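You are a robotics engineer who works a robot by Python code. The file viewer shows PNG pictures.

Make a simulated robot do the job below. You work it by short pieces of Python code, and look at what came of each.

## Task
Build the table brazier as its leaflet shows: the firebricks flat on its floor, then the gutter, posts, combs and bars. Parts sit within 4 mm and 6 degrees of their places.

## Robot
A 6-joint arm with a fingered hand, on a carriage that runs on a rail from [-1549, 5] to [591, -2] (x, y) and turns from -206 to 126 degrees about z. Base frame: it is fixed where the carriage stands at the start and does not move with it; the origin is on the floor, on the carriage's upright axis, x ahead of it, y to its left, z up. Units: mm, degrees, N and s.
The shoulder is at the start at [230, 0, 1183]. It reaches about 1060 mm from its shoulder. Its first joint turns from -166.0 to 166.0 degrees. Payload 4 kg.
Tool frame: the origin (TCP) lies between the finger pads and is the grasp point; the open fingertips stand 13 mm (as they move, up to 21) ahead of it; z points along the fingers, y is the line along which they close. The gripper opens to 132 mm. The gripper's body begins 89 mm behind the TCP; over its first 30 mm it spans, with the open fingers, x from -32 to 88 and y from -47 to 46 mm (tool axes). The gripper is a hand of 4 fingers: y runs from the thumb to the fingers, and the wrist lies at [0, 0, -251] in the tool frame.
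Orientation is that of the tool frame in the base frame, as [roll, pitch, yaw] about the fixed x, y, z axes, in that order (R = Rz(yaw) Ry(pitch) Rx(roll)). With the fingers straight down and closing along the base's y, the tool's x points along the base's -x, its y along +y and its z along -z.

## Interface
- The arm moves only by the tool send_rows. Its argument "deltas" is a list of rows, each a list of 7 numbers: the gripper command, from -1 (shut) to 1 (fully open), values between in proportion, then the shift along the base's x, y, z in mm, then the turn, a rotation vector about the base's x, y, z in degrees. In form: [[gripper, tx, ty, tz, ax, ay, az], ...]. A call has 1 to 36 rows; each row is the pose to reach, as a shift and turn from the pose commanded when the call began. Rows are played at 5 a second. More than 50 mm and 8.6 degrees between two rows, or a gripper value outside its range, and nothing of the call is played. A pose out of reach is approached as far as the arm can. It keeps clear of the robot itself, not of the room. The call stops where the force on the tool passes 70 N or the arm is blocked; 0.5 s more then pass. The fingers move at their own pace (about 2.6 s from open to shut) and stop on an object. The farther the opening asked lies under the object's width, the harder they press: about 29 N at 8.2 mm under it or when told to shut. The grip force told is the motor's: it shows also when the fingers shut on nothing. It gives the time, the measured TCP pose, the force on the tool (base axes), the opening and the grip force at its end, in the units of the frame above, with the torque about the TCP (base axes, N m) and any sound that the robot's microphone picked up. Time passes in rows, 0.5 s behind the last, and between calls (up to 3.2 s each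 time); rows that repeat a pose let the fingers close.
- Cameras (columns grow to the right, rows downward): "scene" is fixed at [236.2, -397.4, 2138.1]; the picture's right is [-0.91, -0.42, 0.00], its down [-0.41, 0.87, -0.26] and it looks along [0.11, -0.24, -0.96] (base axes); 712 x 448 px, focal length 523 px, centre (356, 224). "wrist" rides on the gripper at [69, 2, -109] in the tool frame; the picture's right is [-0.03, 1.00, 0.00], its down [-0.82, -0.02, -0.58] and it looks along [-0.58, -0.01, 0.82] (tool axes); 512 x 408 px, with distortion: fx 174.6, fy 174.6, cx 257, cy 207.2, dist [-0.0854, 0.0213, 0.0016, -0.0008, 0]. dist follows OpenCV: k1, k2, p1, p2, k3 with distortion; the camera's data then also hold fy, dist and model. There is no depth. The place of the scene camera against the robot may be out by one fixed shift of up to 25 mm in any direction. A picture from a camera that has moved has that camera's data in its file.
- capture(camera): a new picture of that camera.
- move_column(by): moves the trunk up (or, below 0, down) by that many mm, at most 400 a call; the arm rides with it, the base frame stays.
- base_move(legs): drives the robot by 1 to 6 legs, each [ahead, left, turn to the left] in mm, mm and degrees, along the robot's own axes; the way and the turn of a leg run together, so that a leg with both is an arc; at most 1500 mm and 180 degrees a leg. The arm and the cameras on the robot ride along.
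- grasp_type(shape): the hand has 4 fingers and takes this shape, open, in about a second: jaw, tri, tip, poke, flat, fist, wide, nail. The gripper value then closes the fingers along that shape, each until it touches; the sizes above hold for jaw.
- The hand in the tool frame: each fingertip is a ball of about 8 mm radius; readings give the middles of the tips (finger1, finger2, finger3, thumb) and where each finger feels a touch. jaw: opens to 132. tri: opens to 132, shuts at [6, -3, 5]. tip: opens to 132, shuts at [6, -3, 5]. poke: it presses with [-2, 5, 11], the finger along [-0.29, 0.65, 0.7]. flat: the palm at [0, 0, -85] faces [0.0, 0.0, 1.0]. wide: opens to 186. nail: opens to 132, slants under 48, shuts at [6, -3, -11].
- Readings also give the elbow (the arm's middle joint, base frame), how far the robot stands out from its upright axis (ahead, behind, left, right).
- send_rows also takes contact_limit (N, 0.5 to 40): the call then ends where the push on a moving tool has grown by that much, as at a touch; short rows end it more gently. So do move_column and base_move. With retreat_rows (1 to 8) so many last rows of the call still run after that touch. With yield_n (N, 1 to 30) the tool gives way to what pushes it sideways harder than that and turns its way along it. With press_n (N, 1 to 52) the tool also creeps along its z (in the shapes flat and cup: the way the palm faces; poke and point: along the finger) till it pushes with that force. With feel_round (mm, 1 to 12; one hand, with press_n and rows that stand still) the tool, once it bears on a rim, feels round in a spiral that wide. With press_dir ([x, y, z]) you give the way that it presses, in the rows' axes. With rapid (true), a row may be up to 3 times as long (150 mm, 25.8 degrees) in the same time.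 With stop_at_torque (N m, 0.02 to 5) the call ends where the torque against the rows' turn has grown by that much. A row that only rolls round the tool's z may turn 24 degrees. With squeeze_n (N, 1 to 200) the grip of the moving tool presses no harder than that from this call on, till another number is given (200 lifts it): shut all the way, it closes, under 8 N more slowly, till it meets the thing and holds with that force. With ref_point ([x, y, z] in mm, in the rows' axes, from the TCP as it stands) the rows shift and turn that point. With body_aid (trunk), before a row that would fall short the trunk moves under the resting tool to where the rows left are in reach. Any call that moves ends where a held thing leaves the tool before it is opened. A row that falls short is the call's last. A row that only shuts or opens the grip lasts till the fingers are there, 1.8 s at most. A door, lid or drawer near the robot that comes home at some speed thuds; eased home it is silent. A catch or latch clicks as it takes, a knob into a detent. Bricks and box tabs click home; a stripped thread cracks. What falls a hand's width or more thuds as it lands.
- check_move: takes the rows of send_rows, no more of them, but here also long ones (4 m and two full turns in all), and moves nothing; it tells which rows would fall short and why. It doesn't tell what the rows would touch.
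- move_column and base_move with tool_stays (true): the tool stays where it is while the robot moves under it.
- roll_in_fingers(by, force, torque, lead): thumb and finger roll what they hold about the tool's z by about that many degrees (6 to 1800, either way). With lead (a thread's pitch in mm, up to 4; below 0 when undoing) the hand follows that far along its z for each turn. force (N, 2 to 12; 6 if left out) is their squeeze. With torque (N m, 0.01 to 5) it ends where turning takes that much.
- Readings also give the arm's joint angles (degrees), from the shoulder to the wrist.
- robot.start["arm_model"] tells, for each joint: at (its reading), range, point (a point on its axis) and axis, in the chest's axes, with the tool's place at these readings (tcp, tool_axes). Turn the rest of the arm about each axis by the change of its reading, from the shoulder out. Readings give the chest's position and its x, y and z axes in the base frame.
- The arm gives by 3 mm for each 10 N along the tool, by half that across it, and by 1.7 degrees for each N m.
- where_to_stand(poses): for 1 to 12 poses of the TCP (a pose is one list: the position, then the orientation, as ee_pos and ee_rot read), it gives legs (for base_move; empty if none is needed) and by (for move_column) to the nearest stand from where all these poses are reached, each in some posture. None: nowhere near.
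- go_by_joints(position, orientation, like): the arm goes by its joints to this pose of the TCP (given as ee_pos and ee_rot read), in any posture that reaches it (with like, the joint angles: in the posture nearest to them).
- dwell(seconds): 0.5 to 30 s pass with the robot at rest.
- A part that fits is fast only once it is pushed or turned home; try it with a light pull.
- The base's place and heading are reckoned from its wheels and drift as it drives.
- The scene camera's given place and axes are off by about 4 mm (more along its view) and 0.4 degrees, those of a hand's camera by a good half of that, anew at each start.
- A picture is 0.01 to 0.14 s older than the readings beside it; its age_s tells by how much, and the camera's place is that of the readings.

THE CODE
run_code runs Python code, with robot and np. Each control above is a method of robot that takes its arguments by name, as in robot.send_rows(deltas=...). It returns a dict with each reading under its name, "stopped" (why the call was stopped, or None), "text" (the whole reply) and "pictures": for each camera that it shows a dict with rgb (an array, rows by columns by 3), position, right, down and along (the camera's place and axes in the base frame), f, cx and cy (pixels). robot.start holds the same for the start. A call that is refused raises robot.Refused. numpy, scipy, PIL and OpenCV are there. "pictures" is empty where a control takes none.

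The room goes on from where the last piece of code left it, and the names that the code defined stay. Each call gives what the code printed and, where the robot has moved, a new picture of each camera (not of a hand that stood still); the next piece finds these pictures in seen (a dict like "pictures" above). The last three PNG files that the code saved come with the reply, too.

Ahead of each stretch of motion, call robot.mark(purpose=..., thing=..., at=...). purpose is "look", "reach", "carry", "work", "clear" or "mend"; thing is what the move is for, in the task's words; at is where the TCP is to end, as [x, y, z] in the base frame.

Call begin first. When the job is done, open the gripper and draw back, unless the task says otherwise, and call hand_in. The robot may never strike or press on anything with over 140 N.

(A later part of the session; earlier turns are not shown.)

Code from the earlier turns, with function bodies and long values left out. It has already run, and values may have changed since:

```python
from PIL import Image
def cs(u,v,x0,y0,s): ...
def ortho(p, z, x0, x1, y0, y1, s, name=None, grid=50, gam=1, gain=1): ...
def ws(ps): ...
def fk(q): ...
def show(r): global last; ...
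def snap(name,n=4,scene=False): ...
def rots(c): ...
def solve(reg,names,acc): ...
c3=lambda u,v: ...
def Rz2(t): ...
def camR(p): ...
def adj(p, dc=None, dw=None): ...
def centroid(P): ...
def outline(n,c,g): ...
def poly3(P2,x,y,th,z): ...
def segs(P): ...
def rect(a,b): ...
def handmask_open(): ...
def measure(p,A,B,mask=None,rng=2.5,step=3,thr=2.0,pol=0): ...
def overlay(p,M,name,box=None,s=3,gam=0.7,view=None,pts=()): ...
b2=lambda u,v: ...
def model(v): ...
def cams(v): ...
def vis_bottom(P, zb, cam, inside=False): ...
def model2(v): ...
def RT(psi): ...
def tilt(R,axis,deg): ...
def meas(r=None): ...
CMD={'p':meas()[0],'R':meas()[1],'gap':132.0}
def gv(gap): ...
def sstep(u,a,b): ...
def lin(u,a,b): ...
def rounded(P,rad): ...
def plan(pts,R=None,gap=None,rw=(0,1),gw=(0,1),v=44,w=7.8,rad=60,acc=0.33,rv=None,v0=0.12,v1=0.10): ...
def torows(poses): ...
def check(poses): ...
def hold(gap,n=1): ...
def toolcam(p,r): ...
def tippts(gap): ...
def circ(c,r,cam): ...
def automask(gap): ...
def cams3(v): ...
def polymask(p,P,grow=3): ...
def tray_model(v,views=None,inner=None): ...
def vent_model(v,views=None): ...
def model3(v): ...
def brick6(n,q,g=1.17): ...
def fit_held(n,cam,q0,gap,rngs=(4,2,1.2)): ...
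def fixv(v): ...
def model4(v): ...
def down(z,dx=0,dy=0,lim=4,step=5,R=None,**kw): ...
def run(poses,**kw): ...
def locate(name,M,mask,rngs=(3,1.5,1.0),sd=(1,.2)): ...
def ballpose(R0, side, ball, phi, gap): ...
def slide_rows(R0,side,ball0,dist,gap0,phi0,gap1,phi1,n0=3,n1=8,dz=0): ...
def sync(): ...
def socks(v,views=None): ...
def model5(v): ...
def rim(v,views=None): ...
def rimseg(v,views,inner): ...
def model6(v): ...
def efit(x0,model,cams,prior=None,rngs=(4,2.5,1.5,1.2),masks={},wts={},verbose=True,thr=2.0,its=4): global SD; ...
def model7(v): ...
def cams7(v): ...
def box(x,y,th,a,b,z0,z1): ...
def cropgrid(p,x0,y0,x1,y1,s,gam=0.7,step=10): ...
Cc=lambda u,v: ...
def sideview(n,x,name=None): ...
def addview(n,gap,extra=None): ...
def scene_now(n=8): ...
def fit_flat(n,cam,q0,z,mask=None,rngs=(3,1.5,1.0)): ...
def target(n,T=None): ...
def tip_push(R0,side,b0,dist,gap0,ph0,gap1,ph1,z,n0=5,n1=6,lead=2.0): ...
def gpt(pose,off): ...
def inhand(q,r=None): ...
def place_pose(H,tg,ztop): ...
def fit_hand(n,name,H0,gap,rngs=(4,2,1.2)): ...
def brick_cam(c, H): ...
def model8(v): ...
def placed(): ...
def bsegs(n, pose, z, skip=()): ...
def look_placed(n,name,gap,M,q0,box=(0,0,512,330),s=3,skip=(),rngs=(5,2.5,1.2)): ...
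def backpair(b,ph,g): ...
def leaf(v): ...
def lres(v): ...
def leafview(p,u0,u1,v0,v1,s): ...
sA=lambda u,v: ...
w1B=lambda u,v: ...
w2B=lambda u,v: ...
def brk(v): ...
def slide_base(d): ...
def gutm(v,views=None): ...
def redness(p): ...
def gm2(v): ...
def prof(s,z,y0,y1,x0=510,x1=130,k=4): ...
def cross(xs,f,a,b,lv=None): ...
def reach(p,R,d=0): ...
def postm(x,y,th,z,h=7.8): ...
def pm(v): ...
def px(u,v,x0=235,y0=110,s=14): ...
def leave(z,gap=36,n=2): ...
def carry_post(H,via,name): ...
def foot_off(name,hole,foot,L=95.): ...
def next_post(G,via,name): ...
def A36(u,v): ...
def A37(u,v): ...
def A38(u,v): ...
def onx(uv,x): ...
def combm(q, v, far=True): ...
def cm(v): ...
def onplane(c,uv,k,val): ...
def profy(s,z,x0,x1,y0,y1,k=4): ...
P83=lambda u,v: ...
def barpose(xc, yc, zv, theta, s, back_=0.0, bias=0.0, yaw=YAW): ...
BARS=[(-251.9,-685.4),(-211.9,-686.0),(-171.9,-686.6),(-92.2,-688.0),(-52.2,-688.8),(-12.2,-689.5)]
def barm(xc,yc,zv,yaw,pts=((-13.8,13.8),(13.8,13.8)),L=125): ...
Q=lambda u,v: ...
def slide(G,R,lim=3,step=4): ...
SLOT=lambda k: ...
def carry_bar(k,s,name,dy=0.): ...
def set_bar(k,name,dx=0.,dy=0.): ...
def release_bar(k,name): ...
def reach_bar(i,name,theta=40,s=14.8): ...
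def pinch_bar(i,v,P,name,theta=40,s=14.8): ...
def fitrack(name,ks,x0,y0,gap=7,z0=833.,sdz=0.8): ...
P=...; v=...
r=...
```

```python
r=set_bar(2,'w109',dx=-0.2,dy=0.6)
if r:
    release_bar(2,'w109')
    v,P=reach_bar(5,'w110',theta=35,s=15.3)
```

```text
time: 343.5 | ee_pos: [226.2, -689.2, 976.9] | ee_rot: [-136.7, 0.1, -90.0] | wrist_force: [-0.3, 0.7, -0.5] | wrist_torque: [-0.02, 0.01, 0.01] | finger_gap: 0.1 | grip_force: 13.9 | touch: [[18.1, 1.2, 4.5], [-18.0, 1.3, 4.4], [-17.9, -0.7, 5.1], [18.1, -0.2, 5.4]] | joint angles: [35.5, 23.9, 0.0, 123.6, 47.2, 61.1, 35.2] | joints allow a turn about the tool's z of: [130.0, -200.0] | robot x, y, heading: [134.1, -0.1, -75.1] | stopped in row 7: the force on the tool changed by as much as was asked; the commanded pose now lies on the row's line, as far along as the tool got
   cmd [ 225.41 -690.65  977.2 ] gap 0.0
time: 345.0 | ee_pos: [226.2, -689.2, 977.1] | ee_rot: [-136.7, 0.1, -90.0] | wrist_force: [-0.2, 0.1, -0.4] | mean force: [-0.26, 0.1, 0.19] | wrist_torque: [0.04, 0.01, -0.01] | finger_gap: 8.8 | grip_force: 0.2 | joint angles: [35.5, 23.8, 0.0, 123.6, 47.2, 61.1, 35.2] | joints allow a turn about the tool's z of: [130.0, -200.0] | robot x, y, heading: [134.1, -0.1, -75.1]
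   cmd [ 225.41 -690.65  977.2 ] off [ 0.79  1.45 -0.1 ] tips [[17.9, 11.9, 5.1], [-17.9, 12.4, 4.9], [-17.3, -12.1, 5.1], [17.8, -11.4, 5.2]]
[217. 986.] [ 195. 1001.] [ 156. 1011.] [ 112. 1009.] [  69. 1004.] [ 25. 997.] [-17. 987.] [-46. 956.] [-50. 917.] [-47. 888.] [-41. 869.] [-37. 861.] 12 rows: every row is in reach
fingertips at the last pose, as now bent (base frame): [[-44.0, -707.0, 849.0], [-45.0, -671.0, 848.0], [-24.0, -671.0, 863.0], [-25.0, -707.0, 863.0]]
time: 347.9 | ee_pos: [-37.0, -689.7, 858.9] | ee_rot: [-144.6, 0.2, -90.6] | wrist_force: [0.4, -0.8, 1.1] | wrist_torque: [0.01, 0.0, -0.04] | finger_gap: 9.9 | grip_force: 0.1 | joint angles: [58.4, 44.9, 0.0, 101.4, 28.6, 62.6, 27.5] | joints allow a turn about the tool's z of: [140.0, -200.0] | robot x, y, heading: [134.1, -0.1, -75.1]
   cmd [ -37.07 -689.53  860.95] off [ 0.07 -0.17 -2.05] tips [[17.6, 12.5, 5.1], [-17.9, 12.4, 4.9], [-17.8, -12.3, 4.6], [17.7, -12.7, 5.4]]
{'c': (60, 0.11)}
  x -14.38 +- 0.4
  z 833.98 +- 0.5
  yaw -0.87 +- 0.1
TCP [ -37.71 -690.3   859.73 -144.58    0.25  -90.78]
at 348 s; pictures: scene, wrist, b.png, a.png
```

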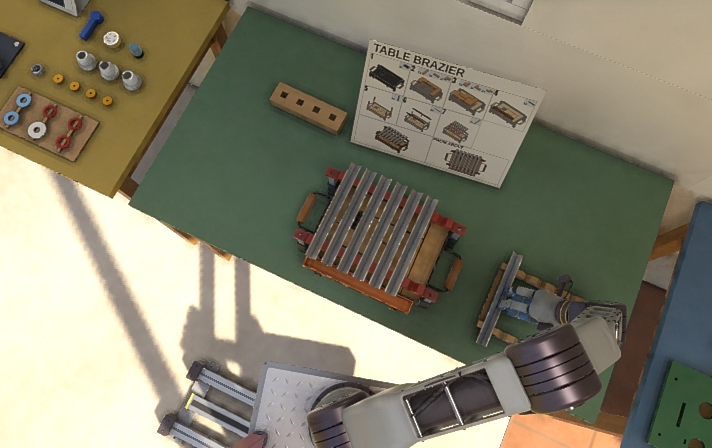

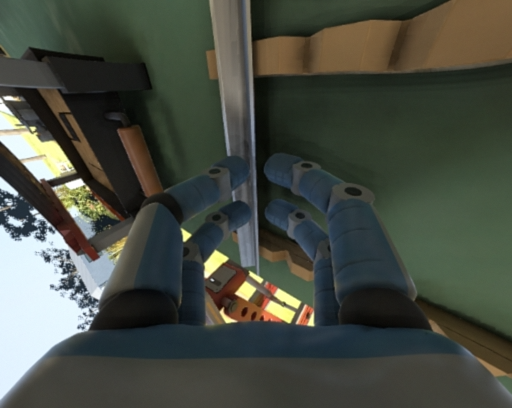

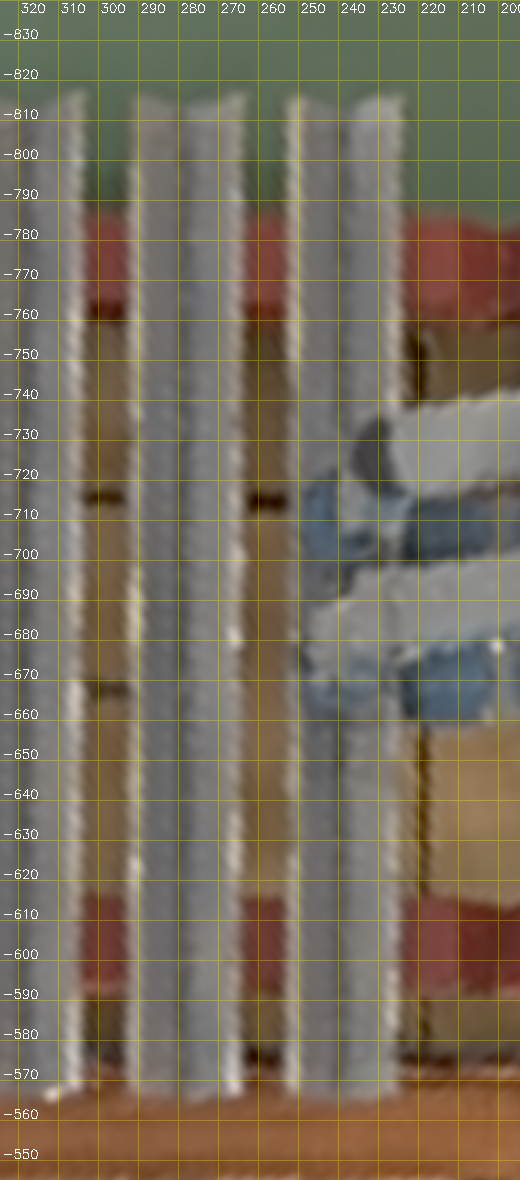

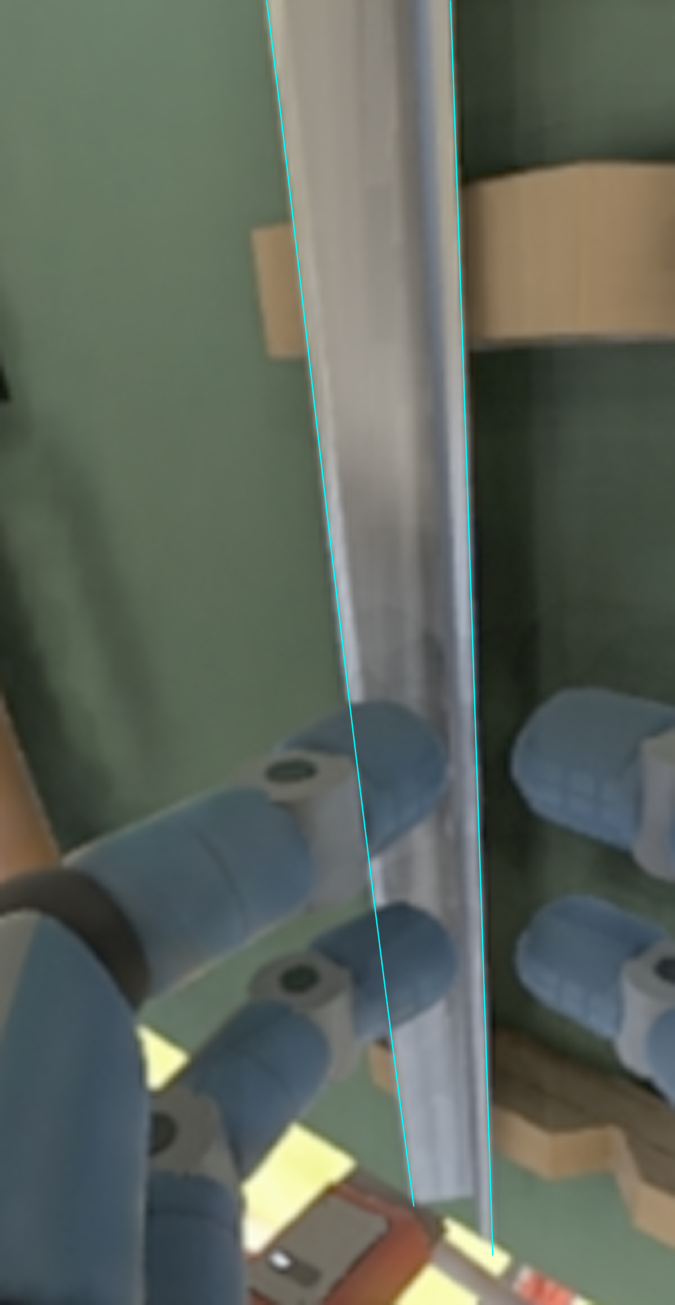

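```python
r=pinch_bar(5,v,P,'w111',theta=35,s=15.3)
if r: r=carry_bar(1,15.3,'w112',dy=0.6)
```

```text
time: 349.1 | ee_pos: [-27.1, -690.2, 848.8] | ee_rot: [-144.6, 0.1, -90.6] | wrist_force: [0.1, -0.2, -0.6] | wrist_torque: [0.0, -0.02, 0.03] | finger_gap: 9.9 | grip_force: 0.0 | joint angles: [57.6, 45.4, 0.0, 102.7, 29.5, 60.8, 26.9] | joints allow a turn about the tool's z of: [140.0, -200.0] | robot x, y, heading: [134.1, -0.1, -75.1]
   cmd [ -26.68 -689.75  850.95] off [-0.42 -0.45 -2.15] tips [[17.6, 12.5, 5.1], [-17.9, 12.4, 4.9], [-17.8, -12.3, 4.6], [17.7, -12.7, 5.4]]
time: 350.4 | ee_pos: [-26.9, -690.0, 848.8] | ee_rot: [-144.6, 0.2, -90.7] | wrist_force: [0.5, 0.6, -0.1] | mean force: [0.14, 0.13, 0.44] | wrist_torque: [-0.02, -0.02, 0.02] | finger_gap: 0.1 | grip_force: 14.1 | touch: [[19.0, 1.2, 4.6], [-17.8, 0.6, 4.4], [-17.9, -1.3, 5.0], [18.4, -1.1, 5.2]] | joint angles: [57.6, 45.4, 0.0, 102.8, 29.6, 60.8, 26.8] | joints allow a turn about the tool's z of: [140.0, -200.0] | robot x, y, heading: [134.1, -0.1, -75.1]
   cmd [ -26.68 -689.75  850.95] off [-0.22 -0.25 -2.15] tips [[17.9, 5.6, 5.3], [-17.2, 4.9, 5.4], [-17.7, -6.2, 3.7], [18.9, -5.6, 5.3]]
[[19.0, 1.2, 4.6], [-17.8, 0.6, 4.4], [-17.9, -1.3, 5.0], [18.4, -1.1, 5.2]] [[17.9, 5.6, 5.3], [-17.2, 4.9, 5.4], [-17.7, -6.2, 3.7], [18.9, -5.6, 5.3]]
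[-27. 856.] [-27. 868.] [-27. 885.] [-27. 909.] [-28. 938.] [-27. 974.] [  -8. 1006.] [  28. 1017.] [  63. 1018.] [  95. 1018.] [ 122. 1018.] [ 145. 1017.] [ 163. 1012.] [ 175. 1006.] [183. 999.] [186. 993.] 16 rows: every row is in reach
fingertips at the last pose, as now bent (base frame): [[184.0, -709.0, 985.0], [185.0, -673.0, 985.0], [193.0, -673.0, 994.0], [193.0, -709.0, 993.0]]
time: 354.0 | ee_pos: [186.4, -691.0, 992.0] | ee_rot: [-136.5, 0.3, -90.4] | wrist_force: [-0.9, 0.2, -2.3] | wrist_torque: [0.01, -0.02, -0.04] | finger_gap: 0.1 | grip_force: 13.8 | touch: [[17.7, 1.3, 4.6], [-18.2, 0.1, 4.9], [-18.0, -0.9, 4.8], [18.1, -0.5, 5.5]] | joint angles: [40.1, 23.5, 0.0, 120.5, 43.3, 65.3, 36.2] | joints allow a turn about the tool's z of: [130.0, -200.0] | robot x, y, heading: [134.1, -0.1, -75.1]
   cmd [ 185.61 -691.11  993.43] off [ 0.79  0.11 -1.43] tips [[17.9, 5.6, 5.3], [-17.2, 4.9, 5.4], [-17.7, -7.3, 3.2], [18.9, -5.6, 5.3]]
[[17.9, 5.6, 5.3], [-17.2, 4.9, 5.4], [-17.7, -7.3, 3.2], [18.9, -5.6, 5.3]]
at 354 s; pictures: scene, wrist, a.png
```

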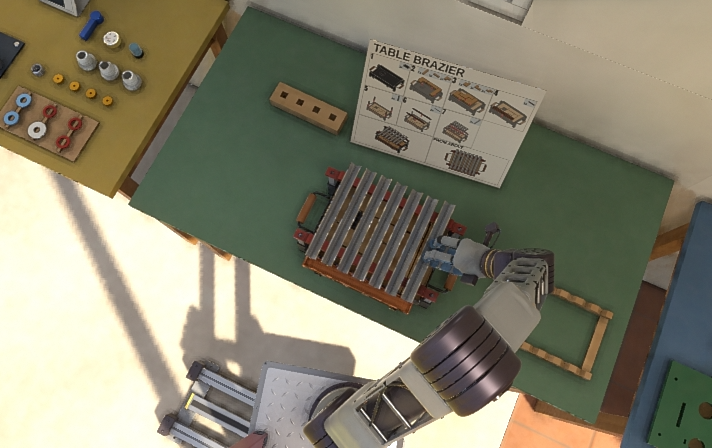

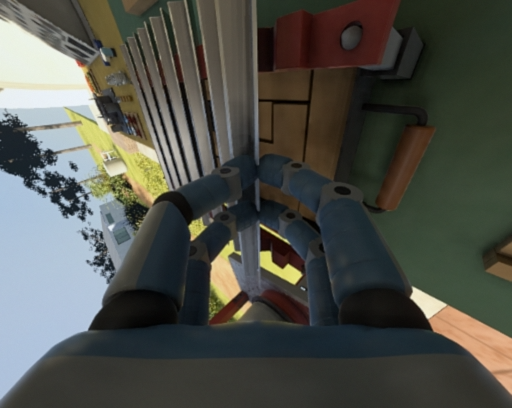

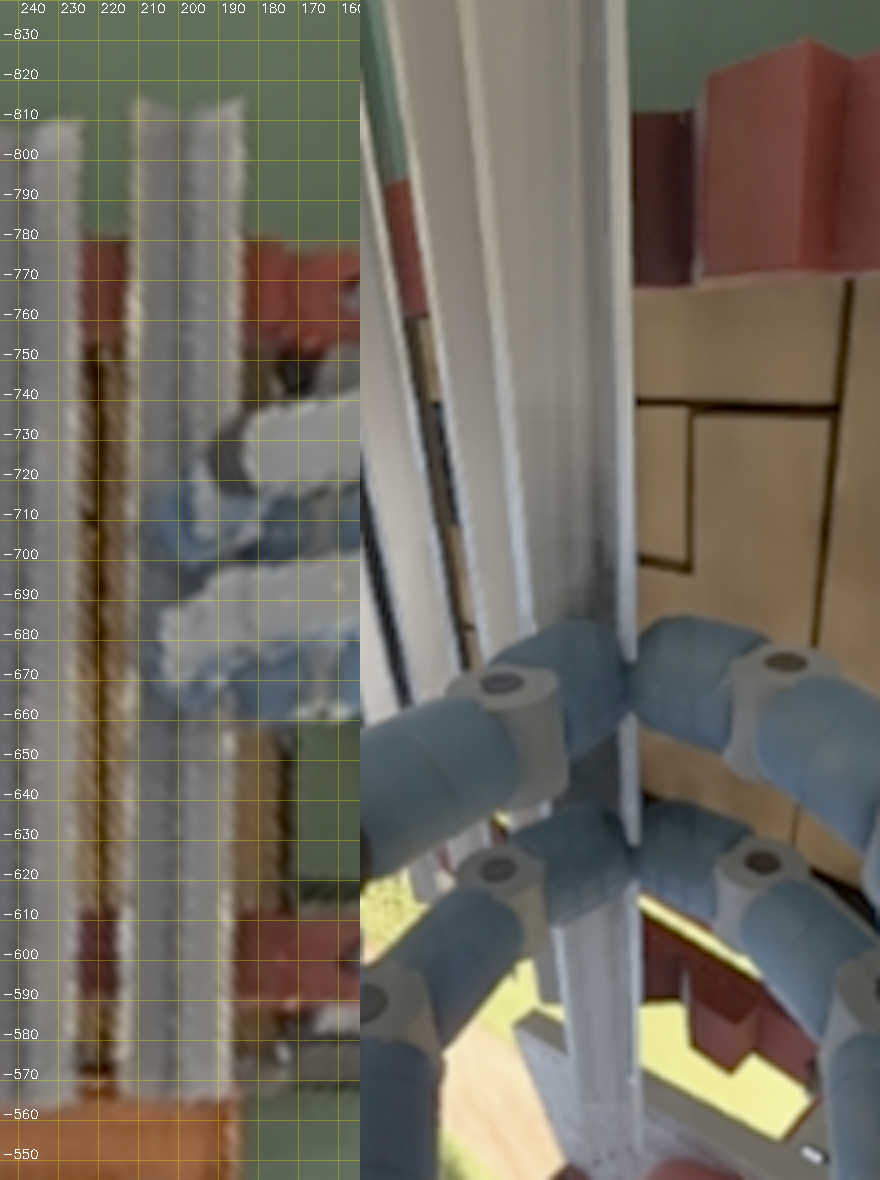

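```python
r=set_bar(1,'w113',dx=-0.4,dy=-1.3)
if r:
    release_bar(1,'w113')
```

```text
time: 355.9 | ee_pos: [185.2, -692.2, 976.4] | ee_rot: [-136.5, 0.2, -90.4] | wrist_force: [-0.6, 0.1, -0.3] | wrist_torque: [-0.03, 0.02, 0.02] | finger_gap: 0.1 | grip_force: 14.1 | touch: [[17.4, -0.1, 5.1], [-17.6, 0.0, 5.2], [-17.9, -1.3, 5.3], [17.9, -0.7, 5.0]] | joint angles: [40.2, 25.5, 0.0, 120.7, 44.0, 63.8, 34.4] | joints allow a turn about the tool's z of: [130.0, -200.0] | robot x, y, heading: [134.1, -0.1, -75.1] | stopped in row 7: the force on the tool changed by as much as was asked; the commanded pose now lies on the row's line, as far along as the tool got
   cmd [ 185.21 -692.41  976.7 ] gap 0.0
time: 357.4 | ee_pos: [185.2, -692.1, 976.6] | ee_rot: [-136.5, 0.3, -90.4] | wrist_force: [0.4, -1.5, -0.8] | mean force: [-0.12, 0.01, 0.0] | wrist_torque: [0.03, -0.02, -0.02] | finger_gap: 11.3 | grip_force: 0.0 | joint angles: [40.2, 25.5, 0.0, 120.7, 44.0, 63.8, 34.5] | joints allow a turn about the tool's z of: [130.0, -200.0] | robot x, y, heading: [134.1, -0.1, -75.1]
   cmd [ 185.21 -692.41  976.7 ] off [-0.01  0.31 -0.1 ] tips [[17.9, 13.3, 5.8], [-18.2, 11.7, 4.8], [-17.9, -13.0, 4.4], [17.8, -13.6, 4.8]]
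at 357 s; pictures: scene, wrist, b.png
```

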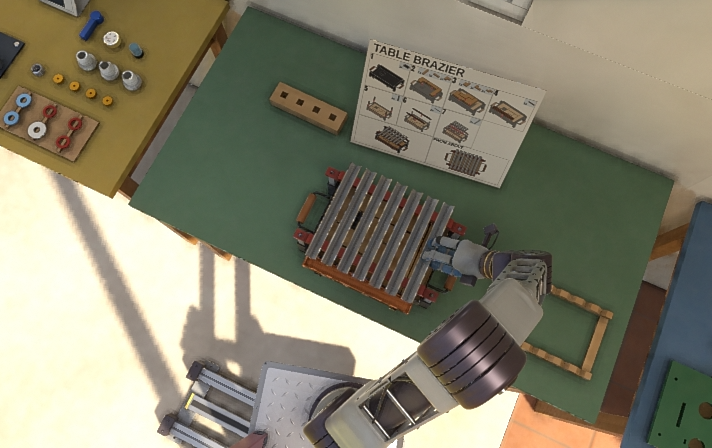

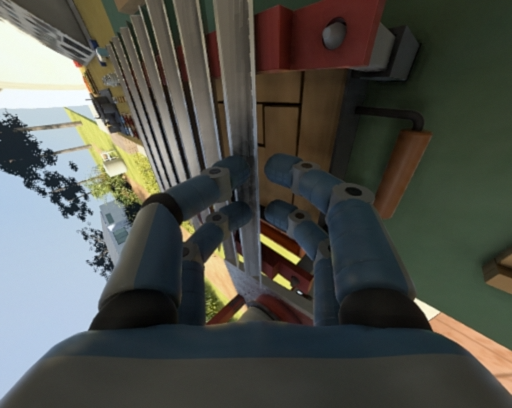

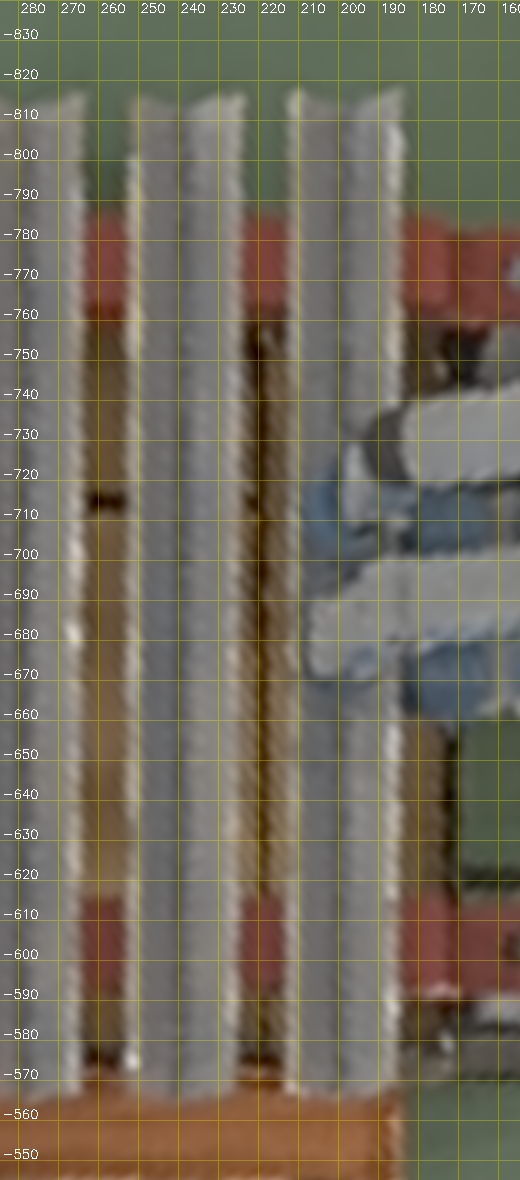

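```python
p=CMD['p'].copy(); zt=CMD['R'].apply([0,0,1])
END=np.array([20.,-692,1110])
ps=plan([p-zt*70,END],R=CMD['R'],gap=132,gw=(0.3,1.0),v=32,rad=50)
for q in ps: print(np.round(q[0]),q[2] if len(q)>2 else '')
print(check(ps))
```

```text
[ 179. -692.  983.] 10.0
[ 167. -692.  996.] 10.0
[ 147. -692. 1016.] 10.0
[ 124. -692. 1036.] 27.36079090072664
[ 100. -692. 1054.] 52.44849080158028
[  75. -692. 1072.] 77.52400589740542
[  53. -692. 1087.] 99.4692937843104
[  36. -692. 1099.] 115.86305322497259
[  25. -692. 1106.] 126.70554326851024
[  20. -692. 1110.] 132.0
10 rows: every row is in reach
fingertips at the last pose, as now bent (base frame): [[14.0, -710.0, 1097.0], [15.0, -674.0, 1098.0], [33.0, -674.0, 1115.0], [33.0, -710.0, 1115.0]]
every row is in reach
fingertips at the last pose, as now bent (base frame): [[14.0, -710.0, 1097.0], [15.0, -674.0, 1098.0], [33.0, -674.0, 1115.0], [33.0, -710.0, 1115.0]]
at 357 s; pictures: scene, wrist
```

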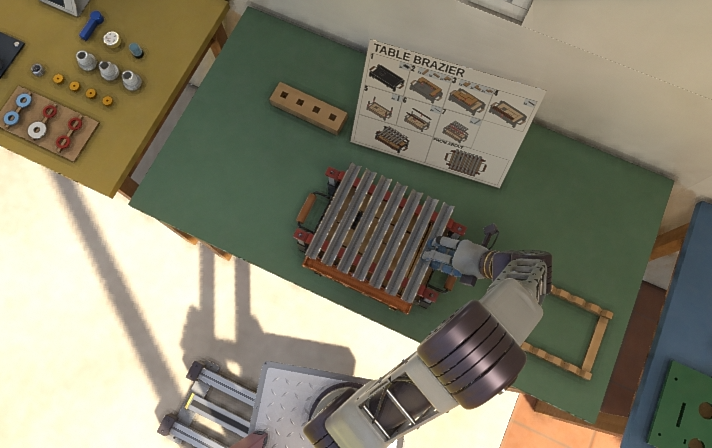

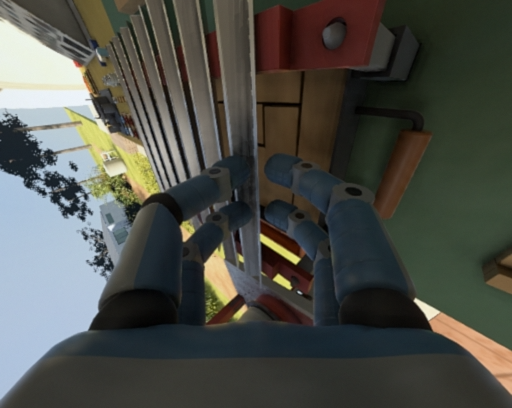

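```python
robot.mark(purpose='clear',thing='table brazier',at=END.tolist())
ps=plan([p-zt*70,END],R=CMD['R'],gap=132,gw=(0.22,0.9),v=24,rad=50)
r=run(ps)
sc=scene_now(24)
a,_=ortho(sc,976,110,530,-850,-520,3,'a.png',grid=20,gam=0.7)
im=sc['rgb'] if isinstance(sc,dict) else None
Image.fromarray(np.clip(im,0,255).astype(np.uint8)).crop((280,30,560,330)).resize((1120,1200),Image.LANCZOS).save('b.png')
```

```text
time: 360.3 | ee_pos: [19.4, -691.3, 1109.5] | ee_rot: [-136.5, 0.3, -90.4] | wrist_force: [-0.4, 0.4, -0.6] | wrist_torque: [-0.03, 0.01, 0.01] | finger_gap: 86.9 | grip_force: 0.0 | joint angles: [56.0, 24.1, 0.0, 97.3, 31.4, 90.2, 40.5] | joints allow a turn about the tool's z of: [130.0, -210.0] | robot x, y, heading: [134.1, -0.1, -75.1]
   cmd [  20. -692. 1110.] off [-0.6  0.7 -0.5] tips [[18.0, 53.4, 6.2], [-17.8, 52.9, 6.5], [-18.1, -52.4, 5.4], [18.2, -53.5, 4.8]]
at 361 s; pictures: scene, wrist, a.png, b.png
```

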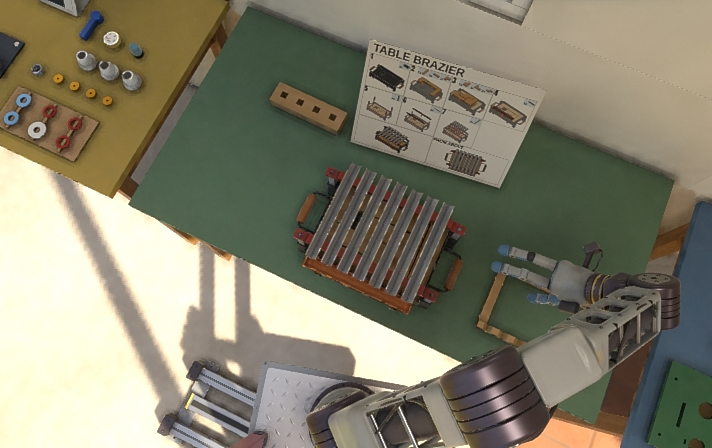

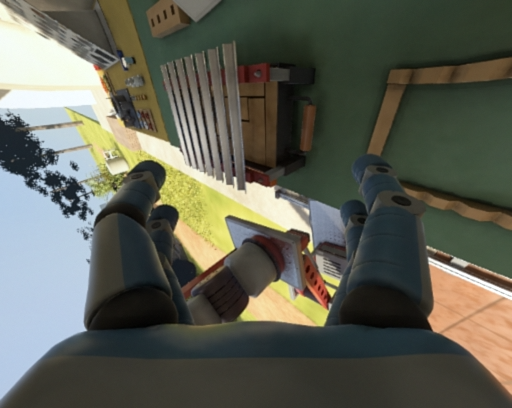

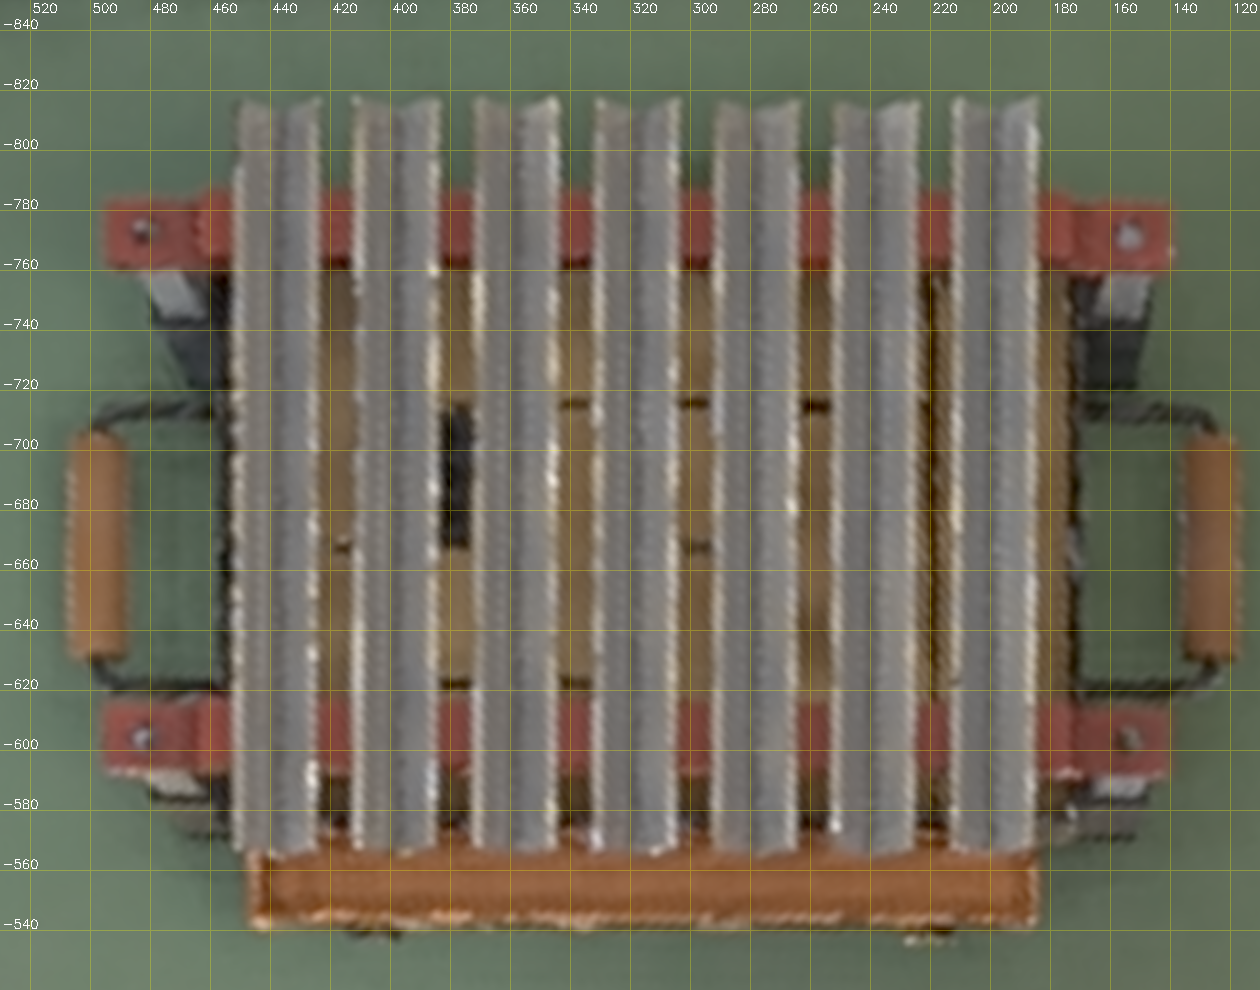

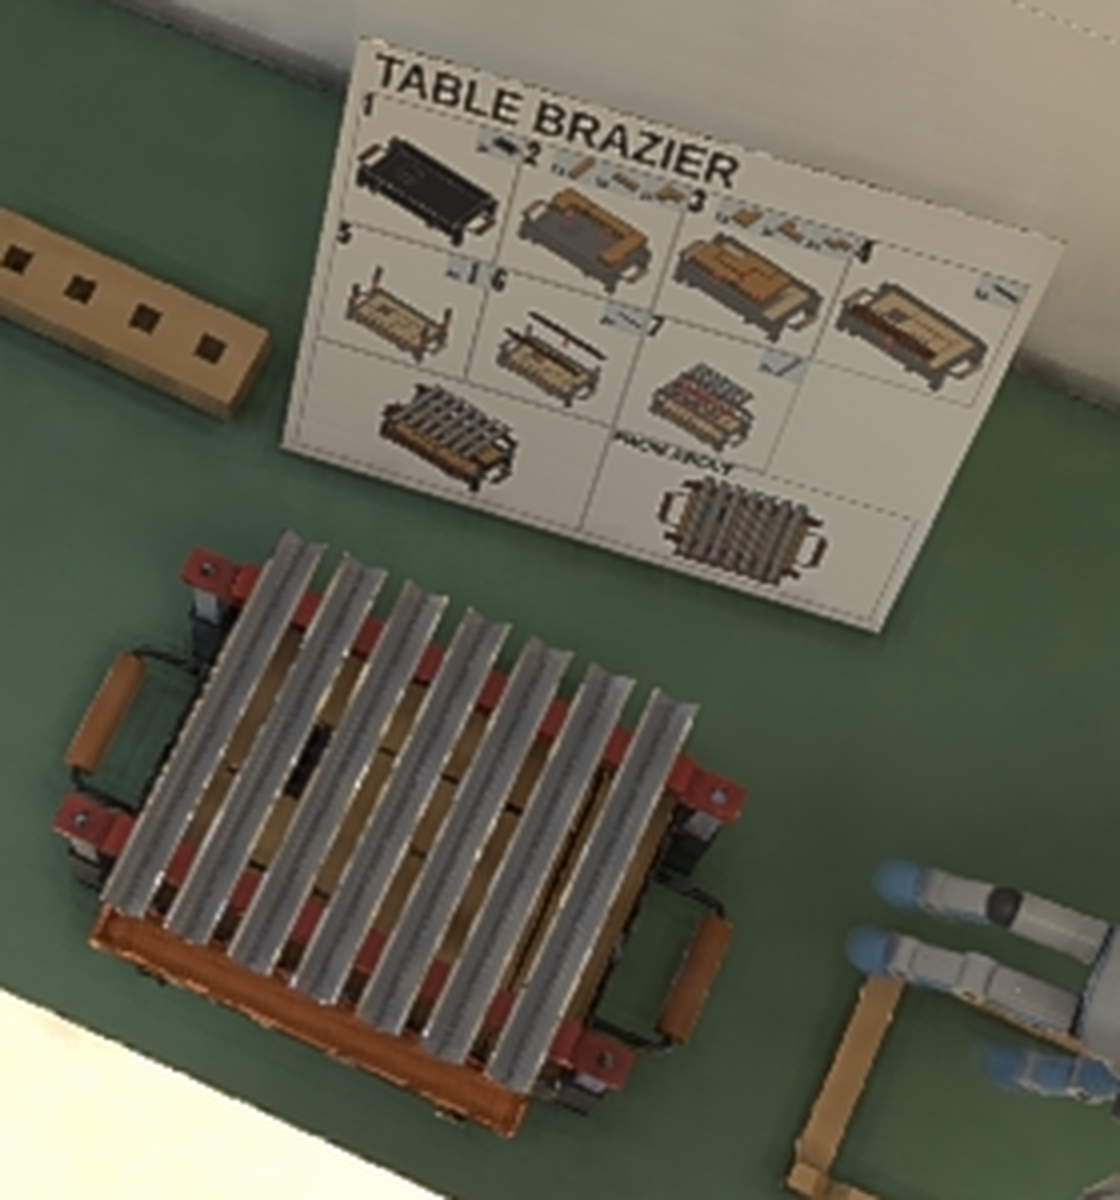

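```python
import cv2
sc=scene_now(60)
im=np.clip(sc['rgb'],0,255).astype(np.float32)
src=np.float32([[280+358/4,30+37/4],[280+1066/4,30+240/4],[280+880/4,30+632/4],[280+281/4,30+446/4]])-0.5
W,H=2400,1700
M=cv2.getPerspectiveTransform(src,np.float32([[0,0],[W,0],[W,H],[0,H]]))
w=cv2.warpPerspective(im,M,(W,H),flags=cv2.INTER_CUBIC)
w=np.clip(w/ w.max()*255*1.05,0,255)
w=(255*(w/255)**0.8).astype(np.uint8)
Image.fromarray(w[1130:1700,200:2300]).resize((1680,456)).save('a.png')
pw=robot.capture(camera='wrist')
print({k:pw[k] for k in pw if k in ('finger_gap','time','ee_pos')}); print(pw['text'][:400])
wi=pw['pictures']['wrist']['rgb']
Image.fromarray((255*(wi/255.)**0.7).astype(np.uint8)).crop((140,20,340,220)).resize((1000,1000),Image.LANCZOS).save('b.png')
```

```text
{}
taken
at 361 s; pictures: a.png, b.png
```

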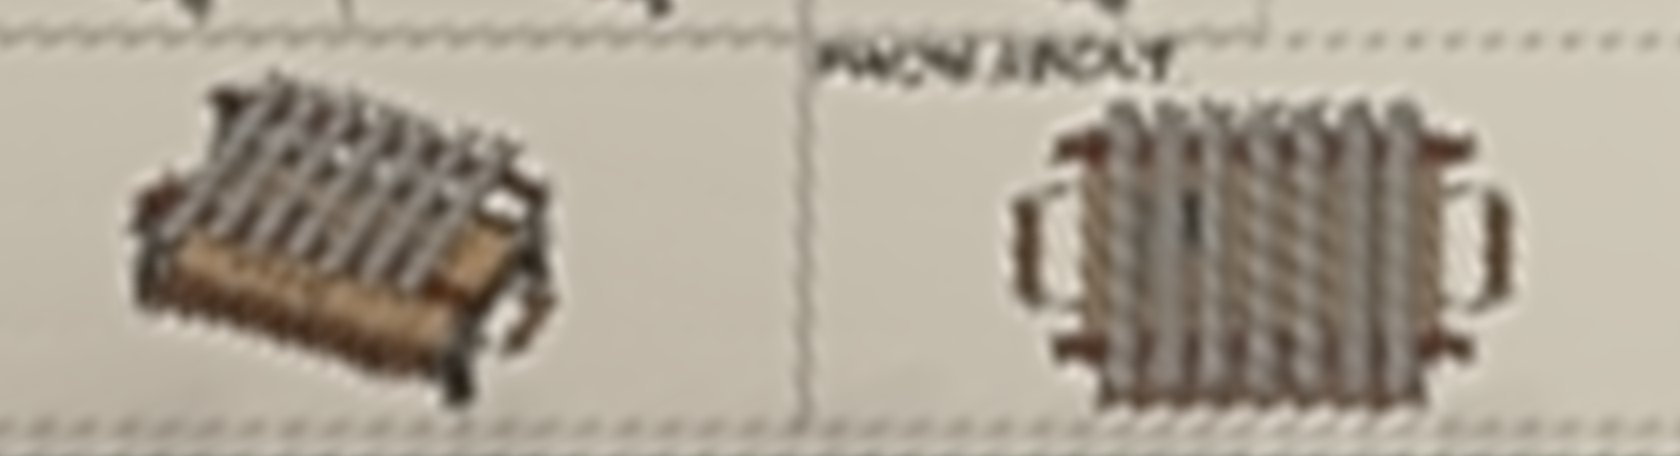

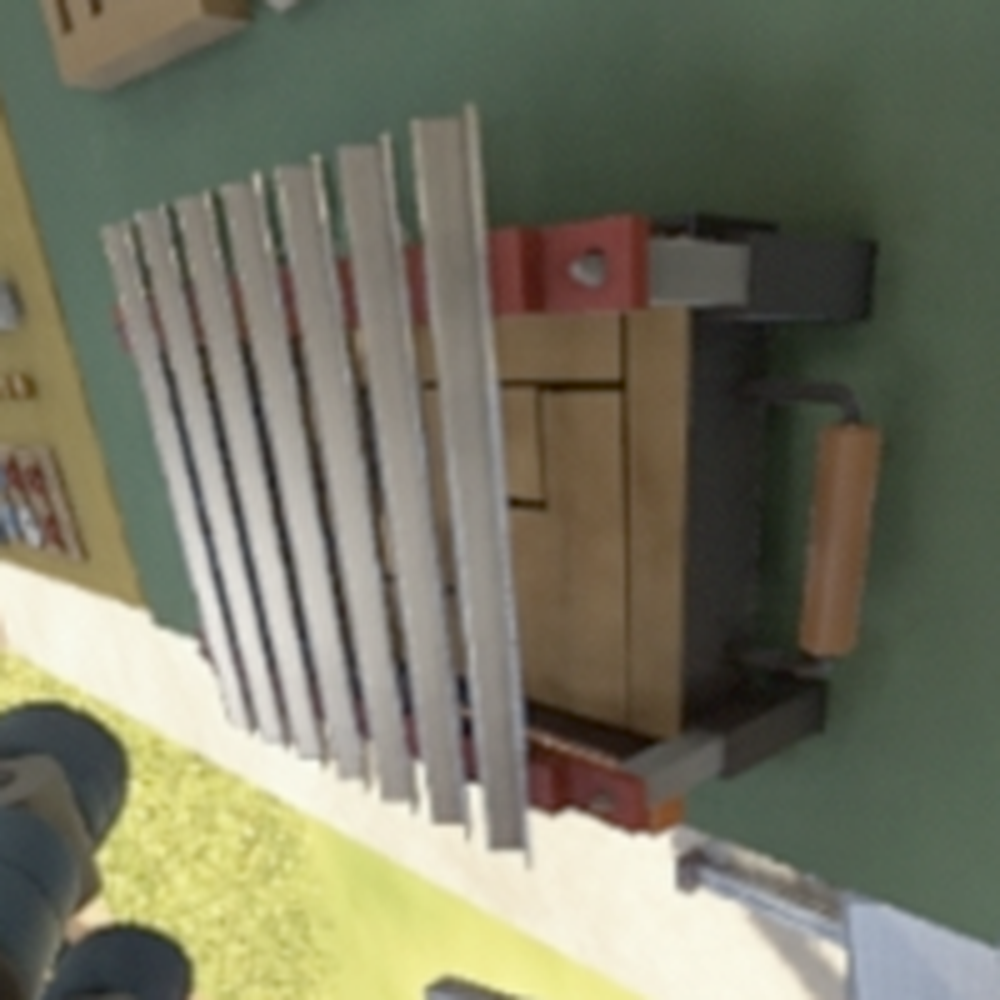

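Request:
hand_in()

```text
Handed in.
```

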